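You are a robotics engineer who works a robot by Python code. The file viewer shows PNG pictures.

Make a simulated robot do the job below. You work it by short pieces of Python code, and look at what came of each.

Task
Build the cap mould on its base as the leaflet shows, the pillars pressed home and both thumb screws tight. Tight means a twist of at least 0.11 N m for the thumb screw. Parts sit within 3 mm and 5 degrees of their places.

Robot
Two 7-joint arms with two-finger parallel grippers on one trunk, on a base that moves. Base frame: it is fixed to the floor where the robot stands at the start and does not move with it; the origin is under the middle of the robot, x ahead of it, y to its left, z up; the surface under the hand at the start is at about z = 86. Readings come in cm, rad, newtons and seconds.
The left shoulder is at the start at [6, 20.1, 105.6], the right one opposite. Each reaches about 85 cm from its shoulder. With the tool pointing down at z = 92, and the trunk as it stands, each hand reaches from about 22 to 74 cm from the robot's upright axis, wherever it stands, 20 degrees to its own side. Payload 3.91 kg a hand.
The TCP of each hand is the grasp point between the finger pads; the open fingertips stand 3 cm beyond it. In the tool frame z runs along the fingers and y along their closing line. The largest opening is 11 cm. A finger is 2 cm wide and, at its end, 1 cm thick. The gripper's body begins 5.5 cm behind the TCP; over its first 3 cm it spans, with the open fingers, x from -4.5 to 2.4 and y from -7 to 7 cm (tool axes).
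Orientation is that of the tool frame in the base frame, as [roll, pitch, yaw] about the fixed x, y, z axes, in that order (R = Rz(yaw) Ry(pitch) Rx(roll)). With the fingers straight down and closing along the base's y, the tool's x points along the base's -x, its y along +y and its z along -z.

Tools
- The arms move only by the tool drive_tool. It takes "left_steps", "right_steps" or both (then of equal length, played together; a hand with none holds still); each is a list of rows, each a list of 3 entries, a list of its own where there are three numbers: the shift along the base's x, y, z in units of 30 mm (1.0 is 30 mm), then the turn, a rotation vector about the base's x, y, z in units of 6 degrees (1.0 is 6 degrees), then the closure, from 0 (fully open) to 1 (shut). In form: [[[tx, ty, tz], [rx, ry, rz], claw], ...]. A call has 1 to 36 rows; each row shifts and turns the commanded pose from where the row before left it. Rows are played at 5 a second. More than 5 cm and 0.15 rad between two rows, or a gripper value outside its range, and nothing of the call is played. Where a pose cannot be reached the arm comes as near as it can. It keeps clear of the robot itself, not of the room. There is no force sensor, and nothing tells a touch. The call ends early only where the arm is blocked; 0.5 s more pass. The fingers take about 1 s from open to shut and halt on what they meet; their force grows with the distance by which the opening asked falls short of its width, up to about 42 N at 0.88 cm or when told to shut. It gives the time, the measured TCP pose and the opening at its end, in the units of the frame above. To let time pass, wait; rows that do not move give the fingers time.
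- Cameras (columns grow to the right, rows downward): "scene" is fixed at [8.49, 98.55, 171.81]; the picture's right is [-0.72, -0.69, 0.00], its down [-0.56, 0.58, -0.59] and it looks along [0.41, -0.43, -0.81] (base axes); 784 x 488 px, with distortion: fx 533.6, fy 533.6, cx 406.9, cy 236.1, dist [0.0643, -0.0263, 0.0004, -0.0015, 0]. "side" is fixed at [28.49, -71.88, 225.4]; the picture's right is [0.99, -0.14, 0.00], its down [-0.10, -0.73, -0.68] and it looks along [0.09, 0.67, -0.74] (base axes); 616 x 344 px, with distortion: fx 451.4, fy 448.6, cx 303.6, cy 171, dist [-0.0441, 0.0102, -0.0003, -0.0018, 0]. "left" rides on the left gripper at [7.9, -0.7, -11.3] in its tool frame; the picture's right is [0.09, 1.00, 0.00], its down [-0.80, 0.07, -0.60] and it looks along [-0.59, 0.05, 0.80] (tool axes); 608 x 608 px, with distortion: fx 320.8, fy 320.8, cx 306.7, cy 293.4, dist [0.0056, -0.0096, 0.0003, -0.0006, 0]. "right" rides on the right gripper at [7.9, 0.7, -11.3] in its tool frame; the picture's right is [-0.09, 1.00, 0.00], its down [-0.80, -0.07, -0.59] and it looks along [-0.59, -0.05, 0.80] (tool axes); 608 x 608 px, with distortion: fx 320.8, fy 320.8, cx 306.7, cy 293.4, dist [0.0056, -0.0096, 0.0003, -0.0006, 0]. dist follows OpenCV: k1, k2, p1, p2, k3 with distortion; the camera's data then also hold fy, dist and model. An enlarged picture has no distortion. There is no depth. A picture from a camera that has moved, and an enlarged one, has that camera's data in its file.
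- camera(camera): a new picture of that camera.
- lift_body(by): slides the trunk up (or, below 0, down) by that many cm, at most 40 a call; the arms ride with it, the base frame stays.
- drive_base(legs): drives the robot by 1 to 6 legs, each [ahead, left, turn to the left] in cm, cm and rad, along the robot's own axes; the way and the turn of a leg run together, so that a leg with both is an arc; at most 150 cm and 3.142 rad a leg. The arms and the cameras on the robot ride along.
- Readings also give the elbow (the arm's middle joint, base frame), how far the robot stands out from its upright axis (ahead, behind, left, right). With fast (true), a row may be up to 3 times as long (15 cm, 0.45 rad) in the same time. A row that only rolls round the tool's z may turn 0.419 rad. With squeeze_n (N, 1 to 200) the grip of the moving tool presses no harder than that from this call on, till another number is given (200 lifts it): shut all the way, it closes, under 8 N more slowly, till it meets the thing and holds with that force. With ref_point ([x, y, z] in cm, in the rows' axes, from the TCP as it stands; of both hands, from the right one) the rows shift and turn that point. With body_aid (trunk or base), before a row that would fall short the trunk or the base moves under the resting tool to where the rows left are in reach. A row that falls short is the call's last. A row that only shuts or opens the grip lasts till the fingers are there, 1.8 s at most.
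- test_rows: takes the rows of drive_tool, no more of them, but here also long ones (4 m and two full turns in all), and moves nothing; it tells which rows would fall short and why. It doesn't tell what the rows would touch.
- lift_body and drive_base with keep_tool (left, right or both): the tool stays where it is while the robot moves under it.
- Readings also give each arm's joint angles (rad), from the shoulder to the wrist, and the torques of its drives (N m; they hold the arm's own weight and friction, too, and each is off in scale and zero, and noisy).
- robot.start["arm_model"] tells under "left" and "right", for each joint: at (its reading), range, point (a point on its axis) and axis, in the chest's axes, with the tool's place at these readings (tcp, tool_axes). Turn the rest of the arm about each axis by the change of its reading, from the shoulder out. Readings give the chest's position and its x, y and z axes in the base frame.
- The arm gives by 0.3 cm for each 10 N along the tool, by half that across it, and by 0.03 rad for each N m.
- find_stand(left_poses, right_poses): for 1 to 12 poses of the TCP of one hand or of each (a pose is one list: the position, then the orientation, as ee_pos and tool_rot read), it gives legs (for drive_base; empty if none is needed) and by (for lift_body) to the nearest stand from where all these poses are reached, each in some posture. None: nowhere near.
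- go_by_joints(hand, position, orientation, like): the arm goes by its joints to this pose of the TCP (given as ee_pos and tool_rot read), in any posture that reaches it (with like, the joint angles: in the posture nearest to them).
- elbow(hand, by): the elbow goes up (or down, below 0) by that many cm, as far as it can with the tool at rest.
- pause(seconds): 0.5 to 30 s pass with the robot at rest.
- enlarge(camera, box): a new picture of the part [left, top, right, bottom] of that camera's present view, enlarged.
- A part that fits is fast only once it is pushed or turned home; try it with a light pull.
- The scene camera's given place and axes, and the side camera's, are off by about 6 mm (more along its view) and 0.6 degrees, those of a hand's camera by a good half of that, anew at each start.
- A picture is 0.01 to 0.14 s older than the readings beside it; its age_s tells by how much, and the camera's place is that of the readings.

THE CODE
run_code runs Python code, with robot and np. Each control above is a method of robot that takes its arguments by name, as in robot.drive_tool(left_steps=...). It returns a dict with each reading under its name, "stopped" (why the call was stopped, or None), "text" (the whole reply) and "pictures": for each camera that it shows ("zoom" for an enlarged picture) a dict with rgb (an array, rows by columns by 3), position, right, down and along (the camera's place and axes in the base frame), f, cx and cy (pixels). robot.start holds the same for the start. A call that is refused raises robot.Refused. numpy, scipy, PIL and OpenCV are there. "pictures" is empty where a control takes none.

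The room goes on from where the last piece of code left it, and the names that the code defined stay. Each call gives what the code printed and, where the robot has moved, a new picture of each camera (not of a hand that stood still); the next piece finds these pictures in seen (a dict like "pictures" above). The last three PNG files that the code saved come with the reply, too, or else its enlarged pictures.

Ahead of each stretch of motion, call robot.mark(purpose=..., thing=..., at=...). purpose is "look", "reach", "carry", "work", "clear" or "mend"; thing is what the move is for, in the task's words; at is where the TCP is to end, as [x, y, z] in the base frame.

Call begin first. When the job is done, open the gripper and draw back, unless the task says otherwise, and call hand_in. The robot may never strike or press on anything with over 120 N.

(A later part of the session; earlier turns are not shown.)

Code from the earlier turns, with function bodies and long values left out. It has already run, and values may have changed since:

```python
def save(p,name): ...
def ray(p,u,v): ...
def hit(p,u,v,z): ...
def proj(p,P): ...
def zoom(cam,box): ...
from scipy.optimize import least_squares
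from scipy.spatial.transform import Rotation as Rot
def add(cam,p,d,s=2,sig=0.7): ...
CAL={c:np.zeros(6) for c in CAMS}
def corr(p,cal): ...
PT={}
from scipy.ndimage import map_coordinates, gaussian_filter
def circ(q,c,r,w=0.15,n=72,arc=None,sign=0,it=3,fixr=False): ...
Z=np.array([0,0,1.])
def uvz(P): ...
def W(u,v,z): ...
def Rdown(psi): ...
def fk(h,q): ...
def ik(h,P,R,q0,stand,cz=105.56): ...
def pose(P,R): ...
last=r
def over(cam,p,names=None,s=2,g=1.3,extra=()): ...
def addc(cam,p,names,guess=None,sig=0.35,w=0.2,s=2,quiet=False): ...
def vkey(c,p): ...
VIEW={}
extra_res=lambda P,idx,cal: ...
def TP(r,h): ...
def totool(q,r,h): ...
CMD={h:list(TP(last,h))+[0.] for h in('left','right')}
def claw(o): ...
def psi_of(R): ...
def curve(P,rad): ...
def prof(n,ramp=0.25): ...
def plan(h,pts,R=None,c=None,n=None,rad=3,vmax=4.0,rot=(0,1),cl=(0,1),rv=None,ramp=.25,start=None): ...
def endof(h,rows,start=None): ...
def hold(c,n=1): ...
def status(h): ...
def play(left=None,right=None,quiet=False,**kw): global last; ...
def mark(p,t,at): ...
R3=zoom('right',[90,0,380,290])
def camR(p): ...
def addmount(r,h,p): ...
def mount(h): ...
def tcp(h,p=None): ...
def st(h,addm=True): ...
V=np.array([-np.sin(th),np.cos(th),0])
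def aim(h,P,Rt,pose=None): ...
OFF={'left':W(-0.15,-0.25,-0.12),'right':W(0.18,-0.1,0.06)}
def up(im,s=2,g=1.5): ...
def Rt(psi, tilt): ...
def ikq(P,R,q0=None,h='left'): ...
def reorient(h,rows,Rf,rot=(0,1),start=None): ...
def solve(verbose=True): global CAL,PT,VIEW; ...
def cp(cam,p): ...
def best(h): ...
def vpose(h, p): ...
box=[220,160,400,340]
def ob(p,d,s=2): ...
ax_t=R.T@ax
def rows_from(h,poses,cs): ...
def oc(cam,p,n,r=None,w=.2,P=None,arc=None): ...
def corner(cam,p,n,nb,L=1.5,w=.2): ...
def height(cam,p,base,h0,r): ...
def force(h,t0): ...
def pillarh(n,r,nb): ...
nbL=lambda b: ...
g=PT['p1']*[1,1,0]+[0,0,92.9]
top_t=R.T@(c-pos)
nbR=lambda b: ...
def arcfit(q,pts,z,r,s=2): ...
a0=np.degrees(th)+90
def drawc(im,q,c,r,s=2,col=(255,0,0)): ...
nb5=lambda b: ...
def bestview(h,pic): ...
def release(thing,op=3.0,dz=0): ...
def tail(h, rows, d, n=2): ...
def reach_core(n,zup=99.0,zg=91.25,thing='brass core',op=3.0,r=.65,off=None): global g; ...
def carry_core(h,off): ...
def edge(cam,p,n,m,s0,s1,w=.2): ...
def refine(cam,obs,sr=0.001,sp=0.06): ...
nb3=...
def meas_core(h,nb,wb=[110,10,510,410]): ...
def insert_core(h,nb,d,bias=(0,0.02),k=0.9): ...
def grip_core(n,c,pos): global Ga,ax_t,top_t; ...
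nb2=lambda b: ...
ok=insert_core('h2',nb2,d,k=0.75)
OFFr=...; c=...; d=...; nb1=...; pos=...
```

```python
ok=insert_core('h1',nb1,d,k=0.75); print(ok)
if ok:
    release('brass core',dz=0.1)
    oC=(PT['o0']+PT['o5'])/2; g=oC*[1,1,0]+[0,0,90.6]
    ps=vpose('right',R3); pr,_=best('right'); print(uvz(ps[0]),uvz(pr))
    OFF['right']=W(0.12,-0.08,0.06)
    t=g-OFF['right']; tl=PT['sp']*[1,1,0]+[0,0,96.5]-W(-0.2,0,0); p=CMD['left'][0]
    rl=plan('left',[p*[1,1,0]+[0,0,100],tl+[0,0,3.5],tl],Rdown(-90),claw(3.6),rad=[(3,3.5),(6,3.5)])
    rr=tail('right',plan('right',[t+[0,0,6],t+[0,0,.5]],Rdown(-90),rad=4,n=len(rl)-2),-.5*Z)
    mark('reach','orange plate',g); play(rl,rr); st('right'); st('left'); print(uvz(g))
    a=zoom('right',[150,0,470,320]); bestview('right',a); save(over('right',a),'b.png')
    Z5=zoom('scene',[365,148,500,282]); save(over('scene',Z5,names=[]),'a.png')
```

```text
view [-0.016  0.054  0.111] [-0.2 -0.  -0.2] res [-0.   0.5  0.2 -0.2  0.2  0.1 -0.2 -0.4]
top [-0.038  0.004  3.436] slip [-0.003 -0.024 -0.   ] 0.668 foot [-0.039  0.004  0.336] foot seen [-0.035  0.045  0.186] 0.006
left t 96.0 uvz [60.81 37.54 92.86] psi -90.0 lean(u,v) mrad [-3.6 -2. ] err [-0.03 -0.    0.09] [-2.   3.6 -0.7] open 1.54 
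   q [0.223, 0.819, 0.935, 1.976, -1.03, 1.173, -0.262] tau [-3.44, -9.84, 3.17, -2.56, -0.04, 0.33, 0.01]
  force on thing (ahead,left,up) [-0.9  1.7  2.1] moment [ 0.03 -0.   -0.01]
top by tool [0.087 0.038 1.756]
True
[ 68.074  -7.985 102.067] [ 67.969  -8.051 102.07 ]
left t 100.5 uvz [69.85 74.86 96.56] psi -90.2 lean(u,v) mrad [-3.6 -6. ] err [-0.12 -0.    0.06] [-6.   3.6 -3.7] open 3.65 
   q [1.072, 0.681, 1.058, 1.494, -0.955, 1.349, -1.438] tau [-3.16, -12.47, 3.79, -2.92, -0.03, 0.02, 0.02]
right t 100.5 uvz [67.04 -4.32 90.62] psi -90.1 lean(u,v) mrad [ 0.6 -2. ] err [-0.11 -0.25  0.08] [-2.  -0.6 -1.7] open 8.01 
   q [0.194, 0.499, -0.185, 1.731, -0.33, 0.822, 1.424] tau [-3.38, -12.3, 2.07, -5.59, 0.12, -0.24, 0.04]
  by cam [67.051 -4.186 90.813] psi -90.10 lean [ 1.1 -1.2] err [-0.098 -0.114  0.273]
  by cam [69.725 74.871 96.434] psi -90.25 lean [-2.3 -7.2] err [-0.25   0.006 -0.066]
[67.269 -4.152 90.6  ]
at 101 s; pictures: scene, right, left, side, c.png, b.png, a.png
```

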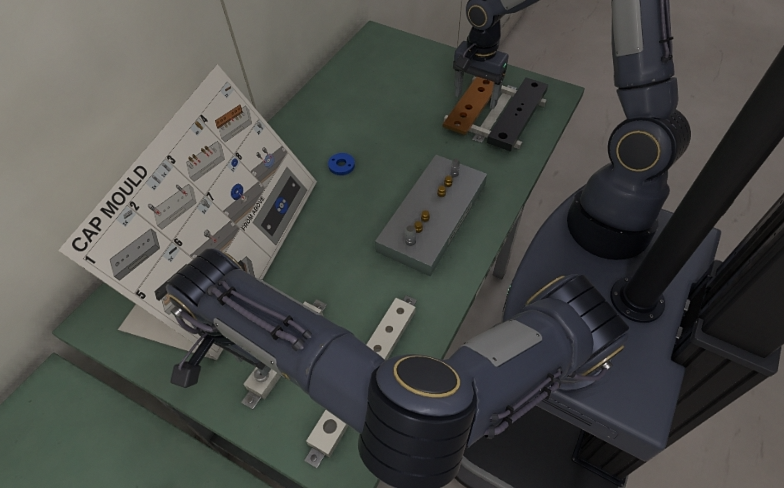

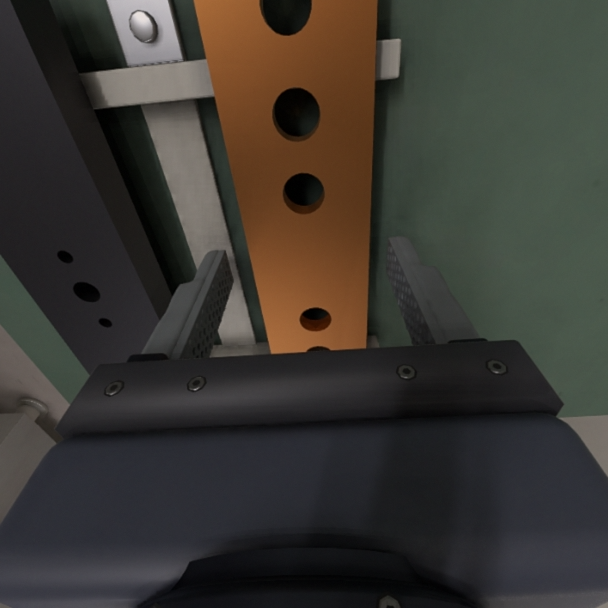

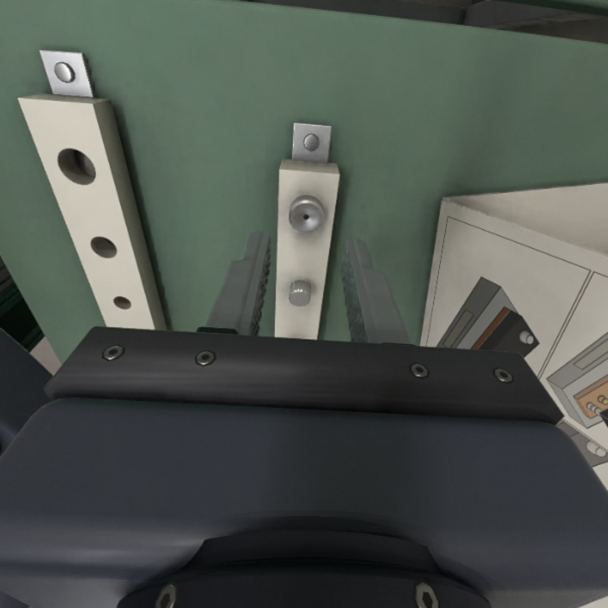

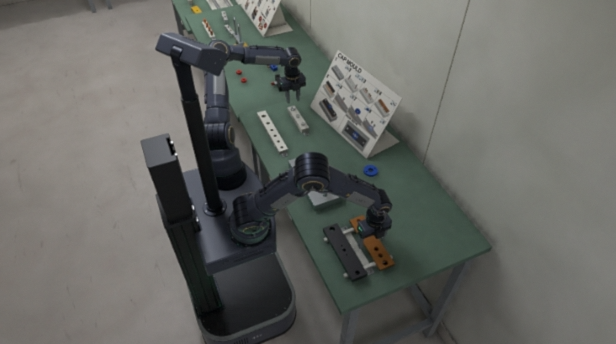

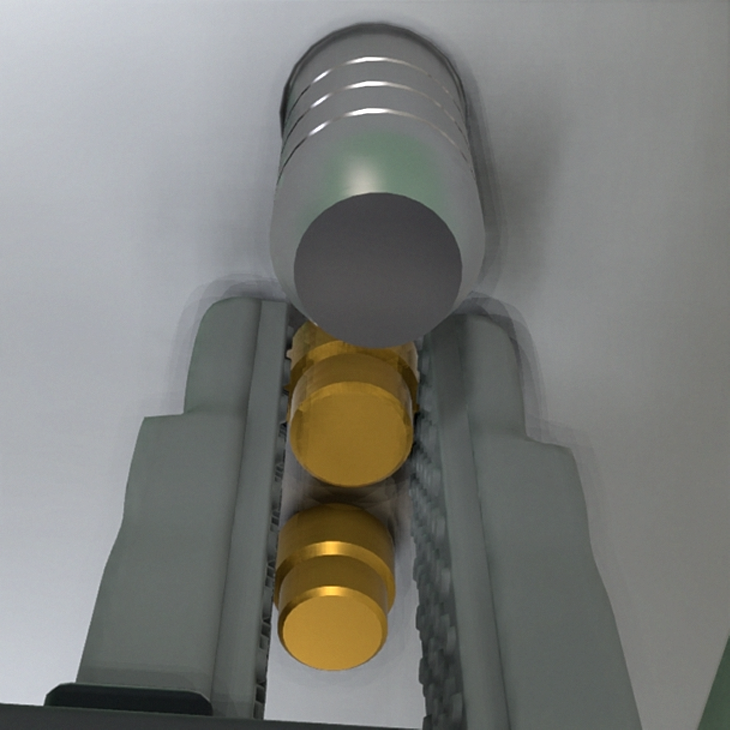

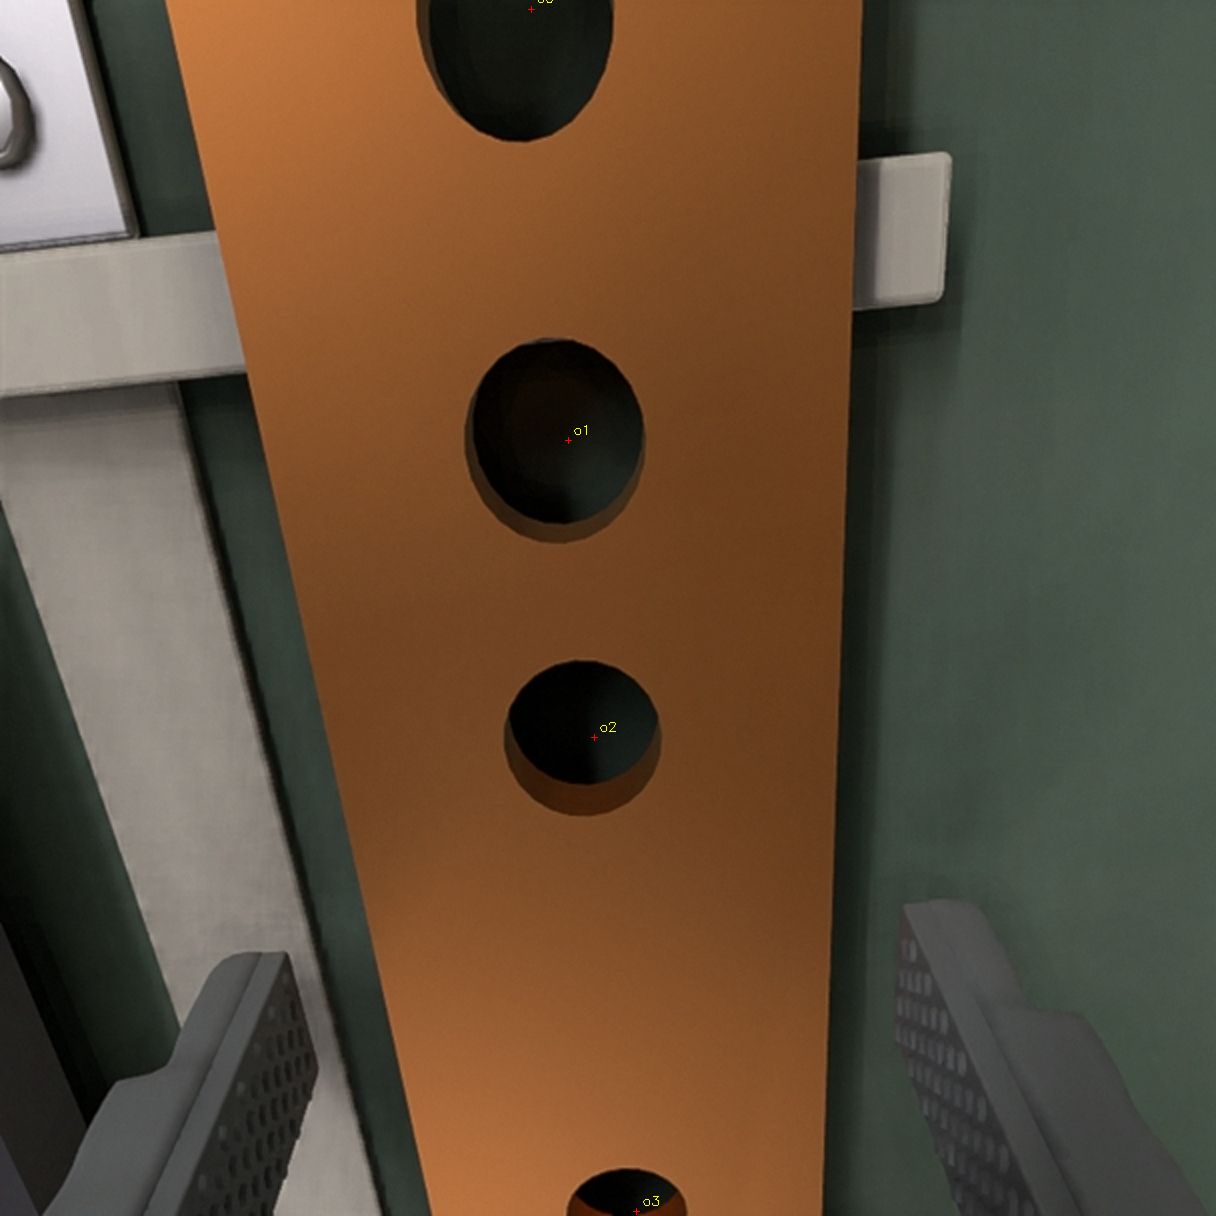

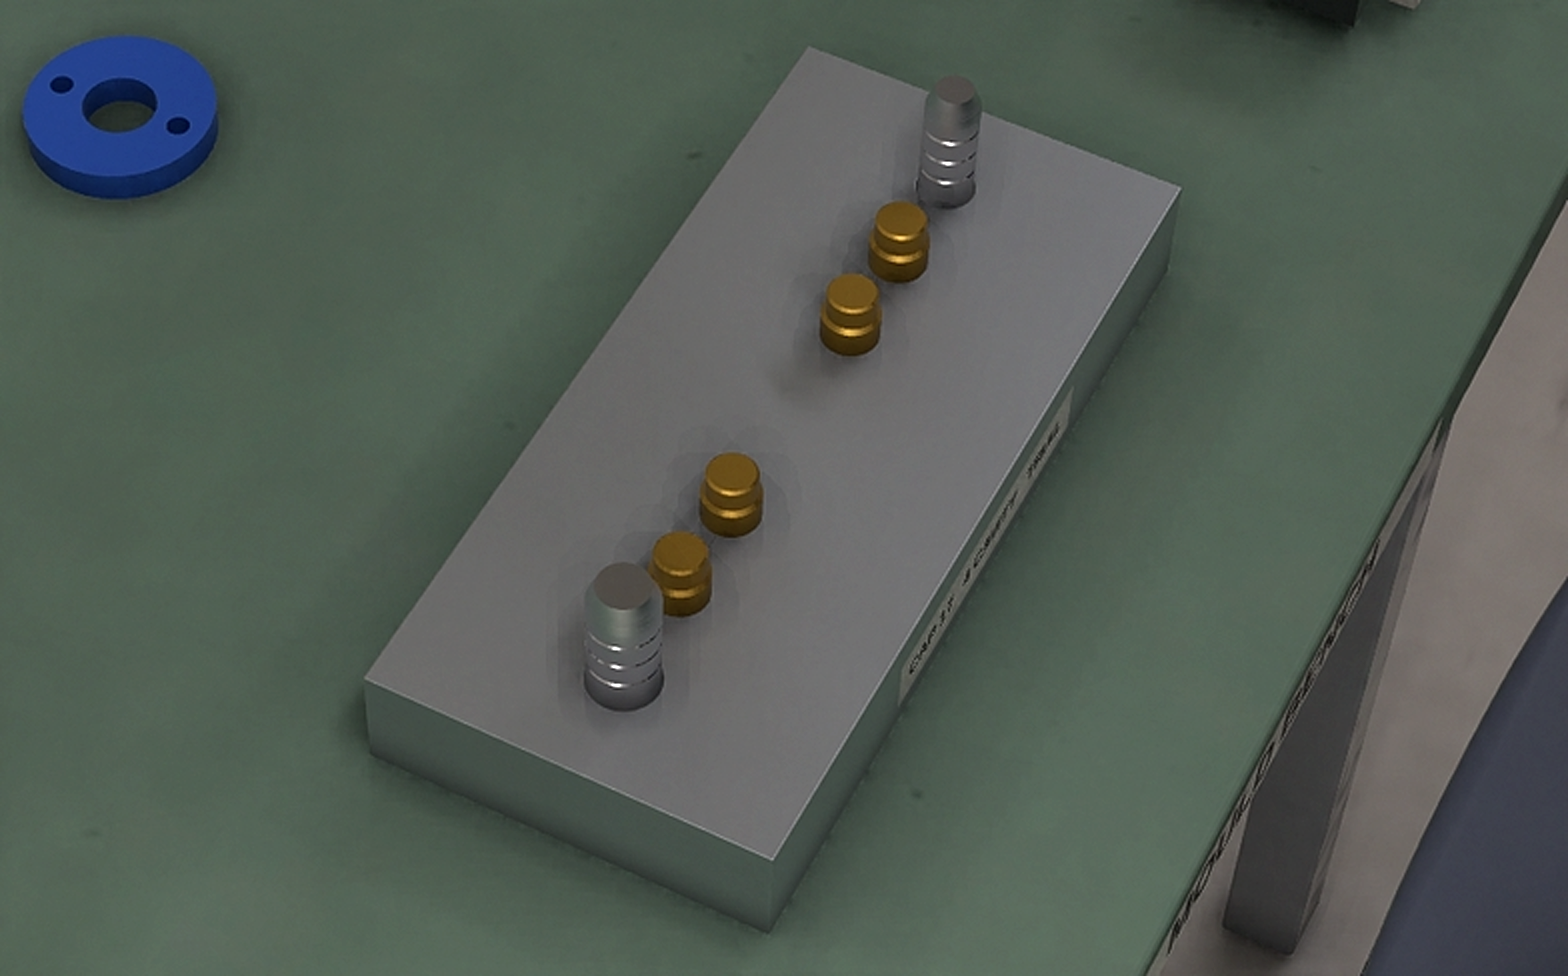

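```python
for n,h_,r_ in (('h0',4,.75),('h1',1.7,.65),('h2',1.7,.65),('h3',1.7,.65),('h4',1.7,.65),('h5',4,.55)):
    q=cp('scene',Z5); c,rr,e=circ(q,PT[n]+[0,0,h_],r_,w=.1); o=q['position']; d=c-o; t=((PT[n]-o)[:2]@d[:2])/(d[:2]@d[:2]); X=o+t*d; print(n,uvz(X-PT[n]),round(rr,3))
b=zoom('right',[20,0,420,400])
Ra=a
obs=oc('right',a,'o2',arc=(a0-80,a0+80))+oc('right',a,'o1',arc=(a0-80,a0+80))+edge('right',a,'oNL','oNR',3,11)+edge('right',a,'oFL','oFR',3,11)+oc('right',b,'o3',arc=(a0-80,a0+80))+oc('right',b,'kC')+oc('right',b,'kL')
refine('right',obs); pos,R=vpose('right',a); print(uvz(pos),psi_of(R),uvz(oC-pos))
save(over('right',b,s=1.5),'b.png')
```

```text
h0 [0.015 0.008 4.053] 0.74
h1 [0.031 0.016 1.702] 0.719
h2 [0.03  0.014 1.702] 0.721
h3 [0.025 0.01  1.676] 0.711
h4 [0.001 0.    1.711] 0.712
h5 [0.009 0.003 4.017] 0.543
view [ 0.124 -0.056  0.135] [-0.2  0.7 -1.6] res [ 0.8  0.3  1.3 -1.1  0.4  0.7 -3.3 -1.4  0.8  0.2  0.   0.7 -0.1  0.6]
[67.176 -4.236 90.677] -89.99965287722544 [ 0.094  0.084 -2.297]
at 101 s; pictures: b.png
```

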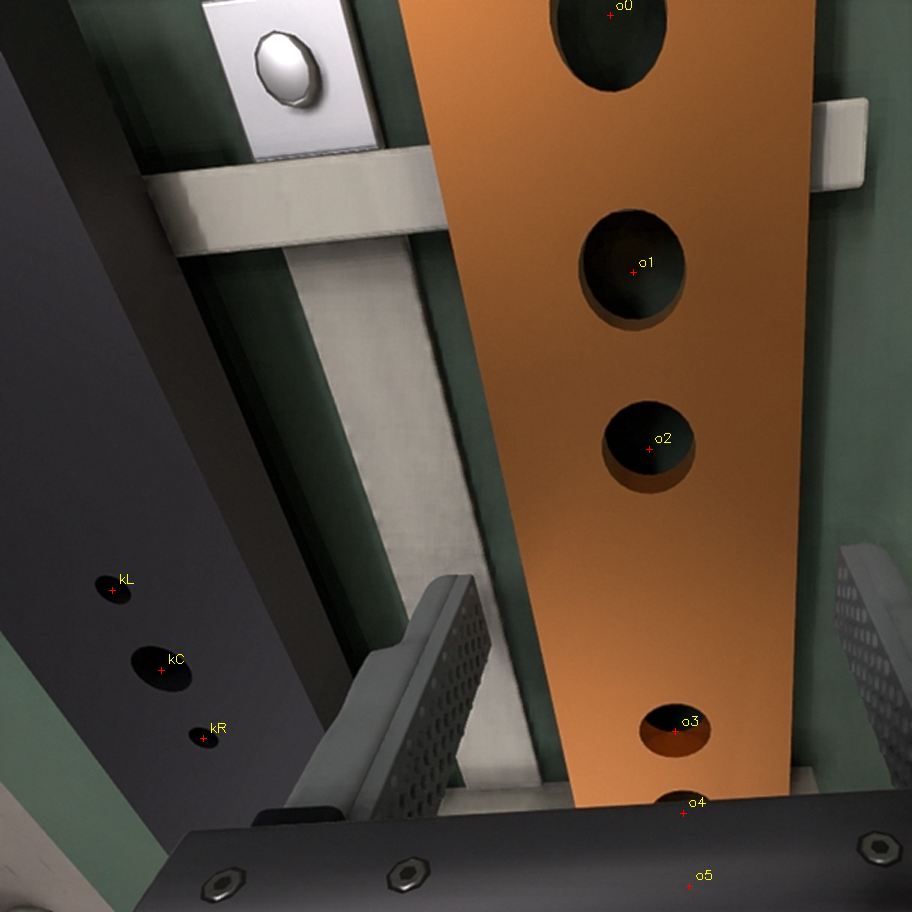

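```python
p=CMD['right'][0]; mark('reach','orange plate',oC*[1,1,0]+[0,0,90.53])
play(right=plan('right',[p+W(0.07,0.08,-0.14)],c=claw(6.8),n=2)+hold(1.0)); st('right'); tauR=np.array(last['right_joint torques'])
pb=[150,0,470,320]; pb2=[200,160,420,380]
Pa=zoom('right',pb); Pa2=zoom('right',pb2); Pb=zoom('right',[20,0,420,400]); bestview('right',Pa)
refine('right',oc('right',Pb,'kC')+oc('right',Pb,'kL')+oc('right',Pb,'kR')+edge('right',Pb,'kFL','kFR',5,11))
pos,R=vpose('right',Pa); q=cp('right',Pa); q2=cp('right',Pa2); print(uvz(pos))
HT={}
for n,qq in(('o1',q),('o2',q),('o3',q2)):
    c,rr,e=circ(qq,PT[n],.9,arc=(a0-85,a0+85),fixr=True); HT[n]=R.T@(c-pos); print(n,uvz(c-PT[n]),HT[n],e)
up_t=R.T@Z
p=CMD['right'][0]; mark('carry','orange plate',pos+[0,0,3.5])
play(right=plan('right',[p+[0,0,3.5]],n=5)); force('right',tauR)
Pc_=zoom('right',pb); save(np.hstack([up(Pa['rgb'],1.3,1.3),up(Pc_['rgb'],1.3,1.3)]),'a.png')
```

```text
right t 102.6 uvz [67.2  -4.1  90.44] psi -90.1 lean(u,v) mrad [ 0.6 -0. ] err [-0.02 -0.11  0.04] [-0.  -0.6 -1.7] open 5.77 
   q [0.194, 0.504, -0.185, 1.731, -0.328, 0.817, 1.422] tau [-3.31, -11.69, 1.05, -5.46, -0.35, 0.4, 0.09]
  by cam [67.103 -4.142 90.462] psi -89.99 lean [-0.1 -0.6] err [-0.116 -0.15   0.062]
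view [0.076 0.02  0.068] [ 0.1  0.8 -0.3] res [ 0.4 -0.2  0.2 -0.5  0.9  0.4 -0.6 -0.4]
[67.185 -4.205 90.418]
o1 [-0.164 -0.045  0.   ] [ 6.606 -0.076  2.035] 0.003632751103093579
o2 [-0.155 -0.025  0.   ] [ 3.627 -0.074  2.037] 0.002828309346338209
o3 [-0.146  0.007  0.   ] [-3.541 -0.066  2.04 ] 0.0036640869763876482
right t 103.9 uvz [67.22 -4.31 94.01] psi -90.1 lean(u,v) mrad [ 0.6 -2. ] err [ 0.   -0.32  0.11] [-2.  -0.6 -1.7] open 5.77 
   q [0.164, 0.436, -0.183, 1.707, -0.321, 0.915, 1.421] tau [-4.4, -15.17, 2.69, -8.81, 0.31, -0.05, 0.06]
  force on thing (ahead,left,up) [ 4.  -1.2  9.1] moment [0.99 0.24 0.01]
at 104 s; pictures: scene, right, side, a.png
```

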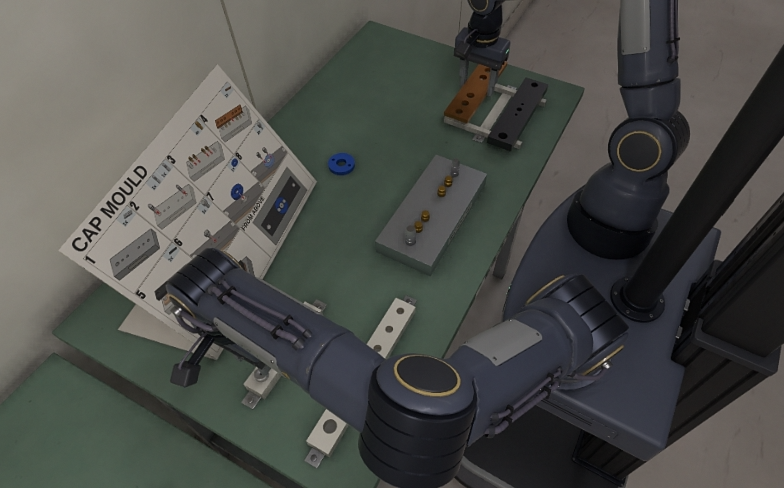

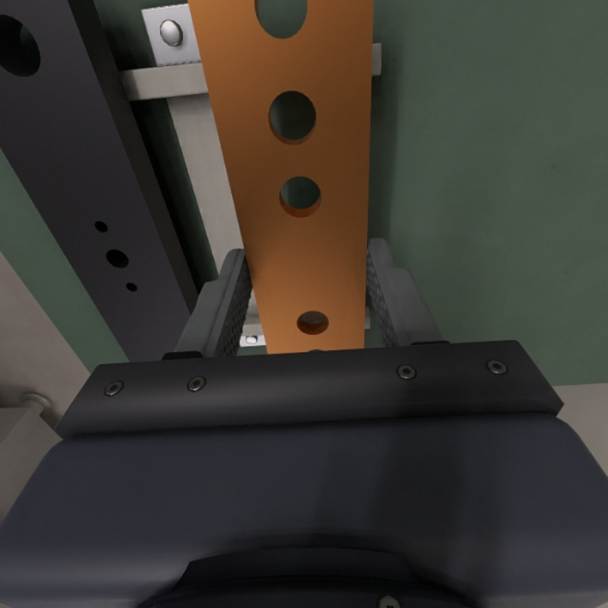

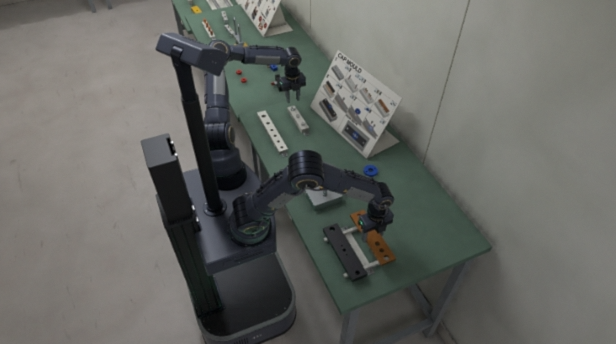

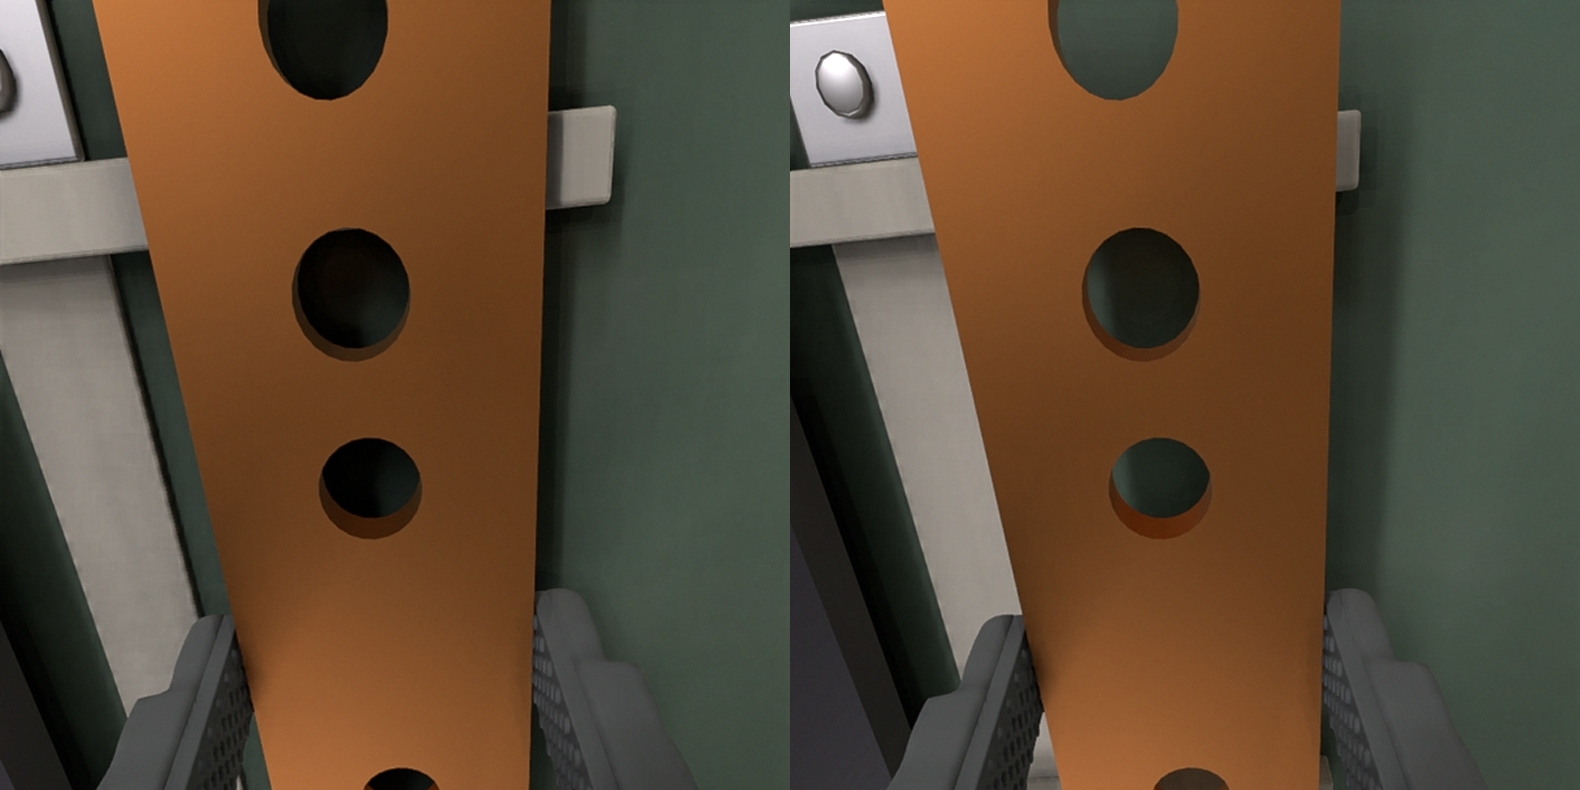

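```python
MC=(PT['h0']+PT['h5'])/2
hv=MC*[1,1,0]+[0,0,97.3]+0.03*V; OFF['right']=W(0,-0.1,0.08); t=hv-OFF['right']; p=CMD['right'][0]
rv=np.array([0,0,np.pi])
rows=plan('right',[p+[0,0,5.5]+W(0,1,0),t+[0,0,2.2],t+[0,0,.4]],None,rad=[(4,5),(5,1.8)],n=26,ramp=.2)
fr=np.r_[prof(24,.08),1,1]; 
for r_,dd in zip(rows,np.diff(np.r_[0,fr])): r_[1]=[0.,0.,float(180*dd/6)]
print(max(r_[1][2] for r_ in rows)*np.radians(6))
rows=tail('right',rows,-.4*Z)
s=CMD['right']; print([(tuple(uvz(endof('right',rows[:i])[0]).round(0)),round(psi_of(endof('right',rows[:i])[1]))) for i in range(0,28,3)])
tx=robot.test_rows(right_steps=rows)['text']; print(tx)
if tx.startswith('every'):
    mark('carry','orange plate',hv); play(right=rows); st('right')
    Z6=zoom('scene',[365,125,500,275]); save(over('scene',Z6,names=[]),'a.png')
    Pb=zoom('right',[100,0,500,400]); bestview('right',Pb); save(over('right',Pb),'b.png')
```

```text
0.14226079940783987
[((np.float64(67.0), np.float64(-4.0), np.float64(94.0)), -90), ((np.float64(67.0), np.float64(-4.0), np.float64(96.0)), -73), ((np.float64(67.0), np.float64(-1.0), np.float64(99.0)), -49), ((np.float64(66.0), np.float64(5.0), np.float64(99.0)), -24), ((np.float64(65.0), np.float64(10.0), np.float64(99.0)), 0), ((np.float64(64.0), np.float64(16.0), np.float64(99.0)), 24), ((np.float64(63.0), np.float64(22.0), np.float64(99.0)), 49), ((np.float64(61.0), np.float64(27.0), np.float64(99.0)), 73), ((np.float64(61.0), np.float64(31.0), np.float64(98.0)), 90), ((np.float64(61.0), np.float64(31.0), np.float64(97.0)), 90)]
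every row is in reach
right t 110.4 uvz [60.71 30.91 97.33] psi 89.6 lean(u,v) mrad [ 0.4 -3. ] err [-0.06 -0.08  0.11] [-3.  -0.4 -6.1] open 5.77 
   q [-0.197, 0.628, 0.536, 1.861, -0.667, 1.077, -0.469] tau [-3.92, -14.66, 5.35, -7.71, 0.2, -0.23, 0.06]
  by cam [60.63  30.854 97.321] psi 89.78 lean [-0.5 -2.2] err [-0.137 -0.136  0.101]
at 110 s; pictures: scene, right, side, a.png, b.png
```

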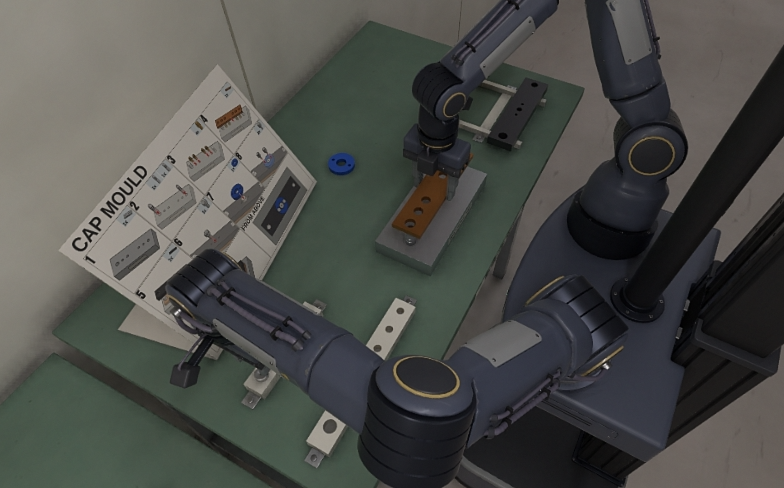

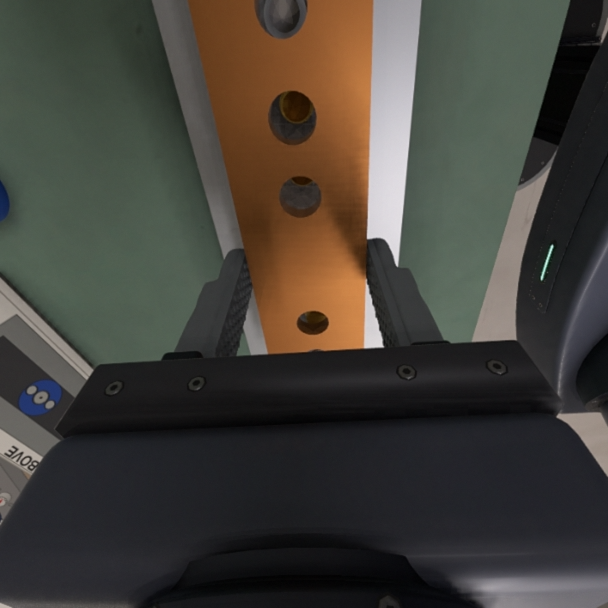

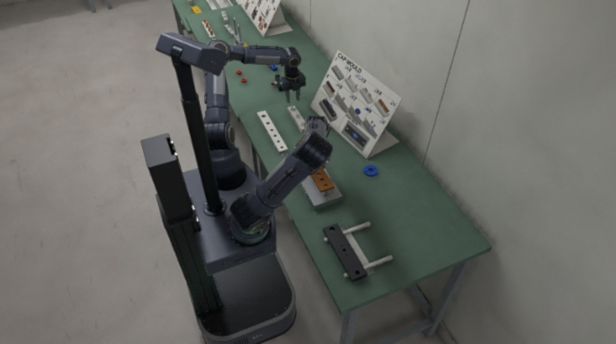

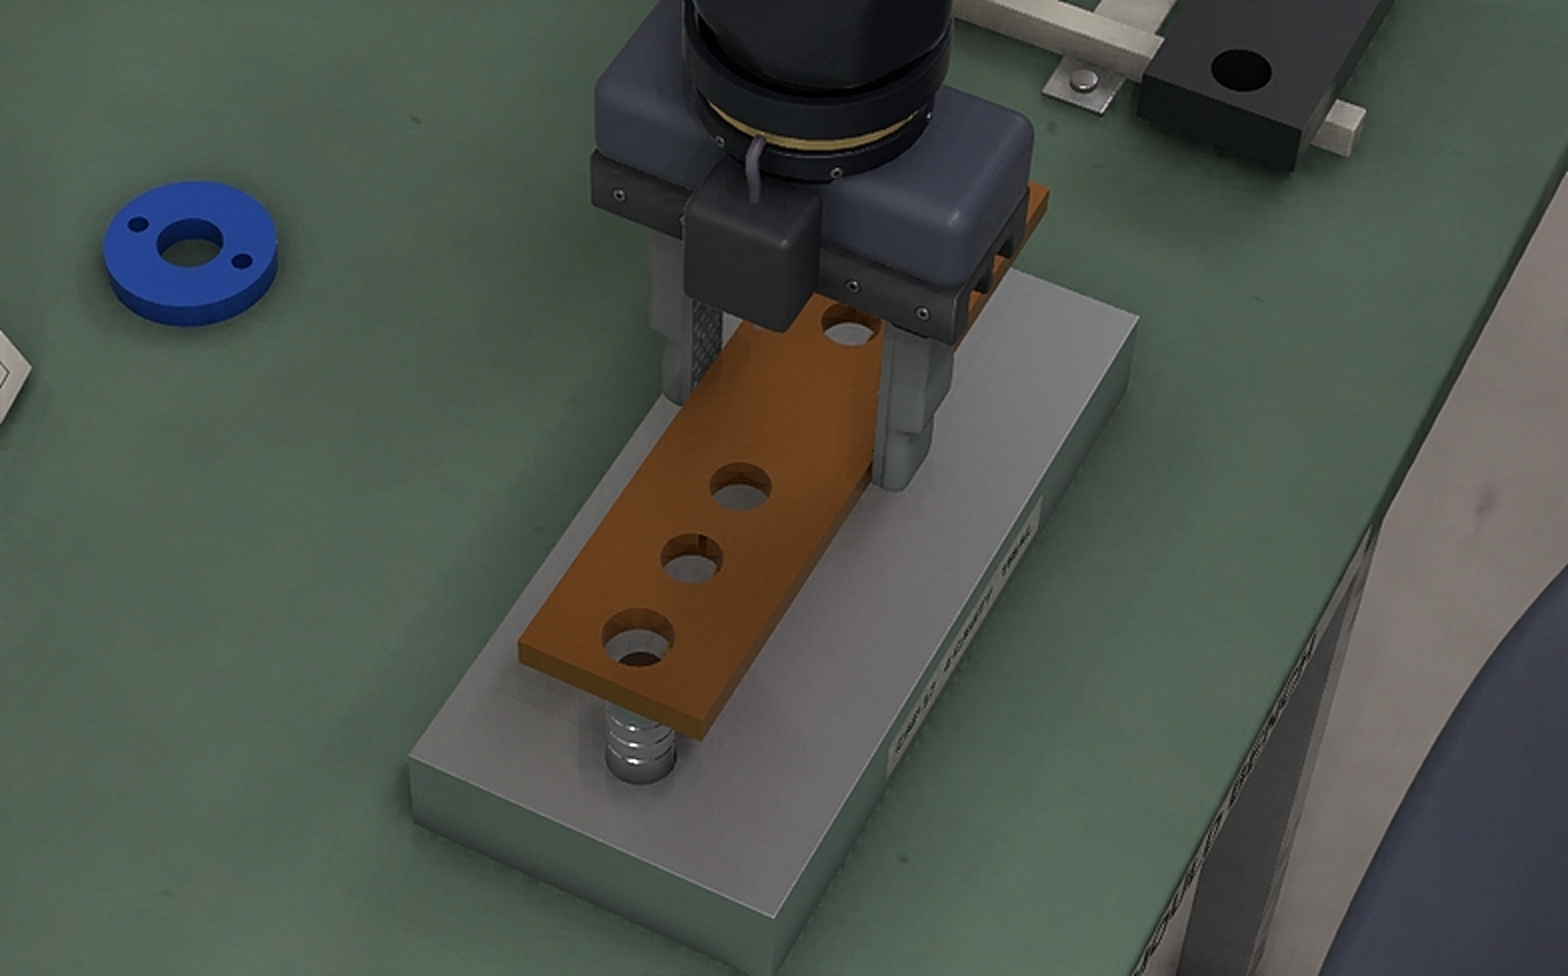

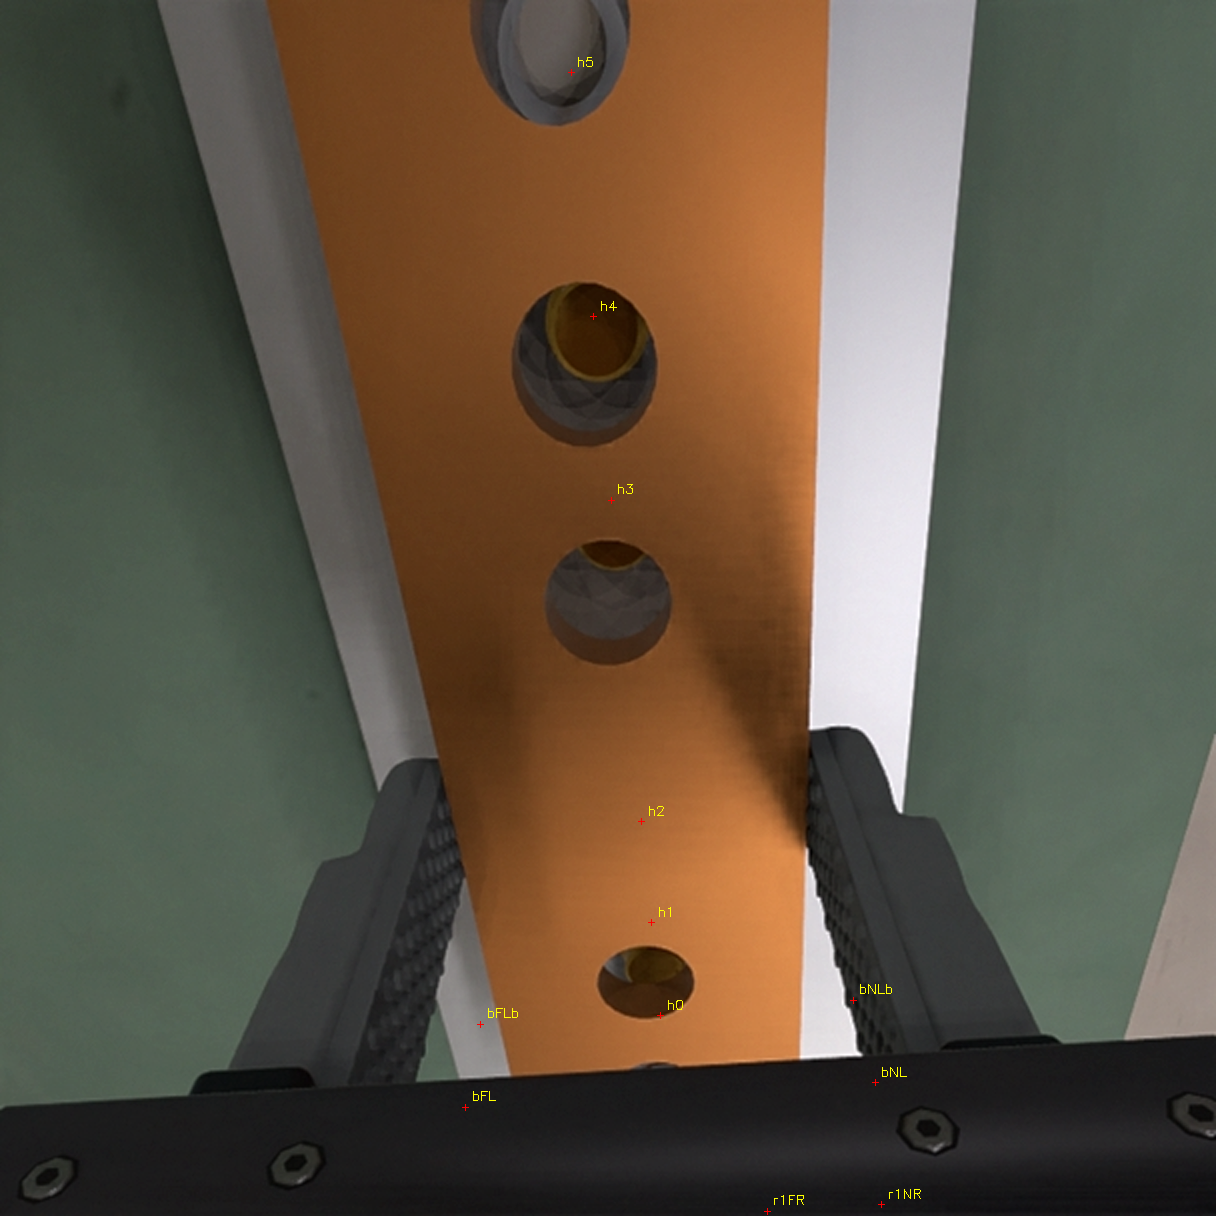

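```python
def plate_check(r0,thick,htop_t):
    Pa=zoom('right',[200,0,380,180]); Pb=zoom('right',[100,0,500,400]); bestview('right',Pb)
    refine('right',edge('right',Pb,'bNR','bNL',4,9)+edge('right',Pb,'bFR','bFL',4,9)+oc('right',Pa,'h5',P=PT['h5']+[0,0,4.02],r=.55,w=.2,arc=(a0-80,a0+80)))
    pos,R=vpose('right',Pa); C_=pos+R@htop_t; ex=R[:,0]
    print('tcp',uvz(pos),'psi',psi_of(R),'centre',uvz(C_-MC))
    q=cp('right',Pa); c5,rr,e=circ(q,C_+ex*9.8,.83,w=.15,arc=(a0-85,a0+85),fixr=True); print('thin hole',uvz(c5-PT['h5']),'pred',uvz(C_+ex*9.8-PT['h5']),e)
    Zs=zoom('scene',[350,185,480,266]); qs=cp('scene',Zs); c0,rr,e=circ(qs,C_-ex*9.8,1.03,w=.25); print('wide hole (scene)',uvz(c0-PT['h0']),rr,e,'pred',uvz(C_-ex*9.8-PT['h0']))
    save(drawc(drawc(up(Pa['rgb'],1.5,1.5),q,c5,.83,1.5),q,PT['h5']+[0,0,4.02],.55,1.5,(0,255,0)),'a.png'); save(drawc(up(Zs['rgb'],1.5,1.5),qs,c0,1.03,1.5),'b.png')
    return uvz(c5-PT['h5']),uvz(c0-PT['h0'])
d5,d0=plate_check(1.03,1.0,np.array([0.03,-0.07,2.04]))
```

```text
view [-0.107 -0.056  0.029] [0.3 0.9 0.1] res [ 1.   0.1  1.8  0.8 -1.7  0.1]
tcp [60.721 30.815 97.263] psi 89.80509747044768 centre [ 0.022 -0.081  5.672]
thin hole [-0.004 -0.042  5.696] pred [-0.007 -0.079  5.696] 0.0022131764531817533
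wide hole (scene) [0.093 0.018 5.647] 1.0310330992809917 0.007177326109095161 pred [ 0.05  -0.082  5.647]
at 110 s; pictures: a.png, b.png
```

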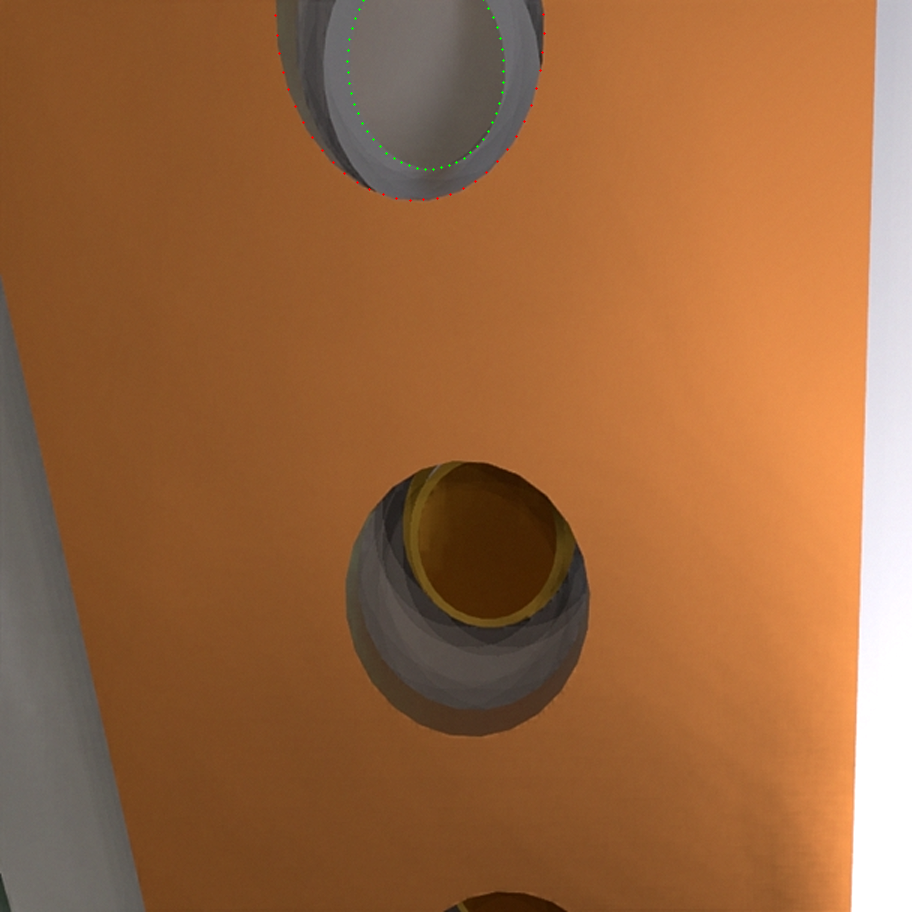

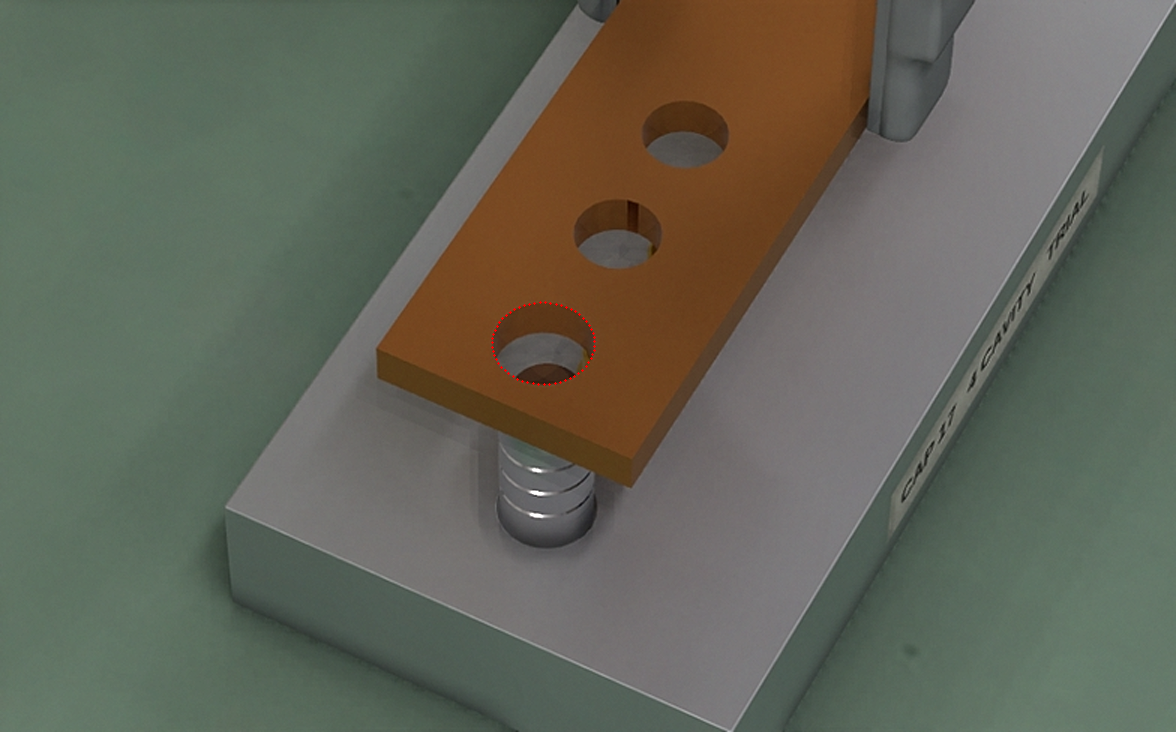

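```python
def rotz(deg): return Rot.from_rotvec([0,0,np.radians(deg)]).as_matrix()
mark('carry','orange plate',MC+[0,0,3.04]); tauR=np.array(last['right_joint torques'])
p,R0_,_=CMD['right']
rows=plan('right',[p+W(-0.04,0.03,-0.3)],rotz(0.22)@R0_,n=1); rows=tail('right',rows,-2.1*Z,n=6)
play(right=rows); w=force('right',tauR)
if abs(w[2])<10:
    play(right=plan('right',[CMD['right'][0]-[0,0,2.3+0.2]],n=7)); w=force('right',tauR); st('right')
Z6=zoom('scene',[365,148,500,282]); save(over('scene',Z6,names=[]),'a.png')
```

```text
right t 112.1 uvz [60.65 30.92 94.93] psi 89.8 lean(u,v) mrad [ 2.6 -1. ] err [-0.08 -0.1   0.11] [-1.  -2.6 -7. ] open 5.77 
   q [-0.201, 0.667, 0.506, 1.892, -0.709, 1.012, -0.44] tau [-4.65, -13.28, 5.23, -6.84, 0.35, 0.2, -0.2]
  force on thing (ahead,left,up) [-0.5  1.8 -1.8] moment [-0.61  0.35  0.24]
right t 113.7 uvz [60.74 30.95 92.72] psi 90.0 lean(u,v) mrad [ 1.6 -2. ] err [ 0.02 -0.07  0.4 ] [-2.  -1.6 -3. ] open 5.77 
   q [-0.188, 0.717, 0.499, 1.909, -0.766, 0.967, -0.4] tau [-5.43, -12.92, 5.95, -4.86, 0.92, -0.3, -0.17]
  force on thing (ahead,left,up) [-6.9  0.9 -3.1] moment [ 0.23 -0.51  0.21]
  by cam [60.593 30.92  92.701] psi 89.96 lean [-0.2 -3.5] err [-0.134 -0.101  0.381]
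at 114 s; pictures: scene, right, side, a.png
```

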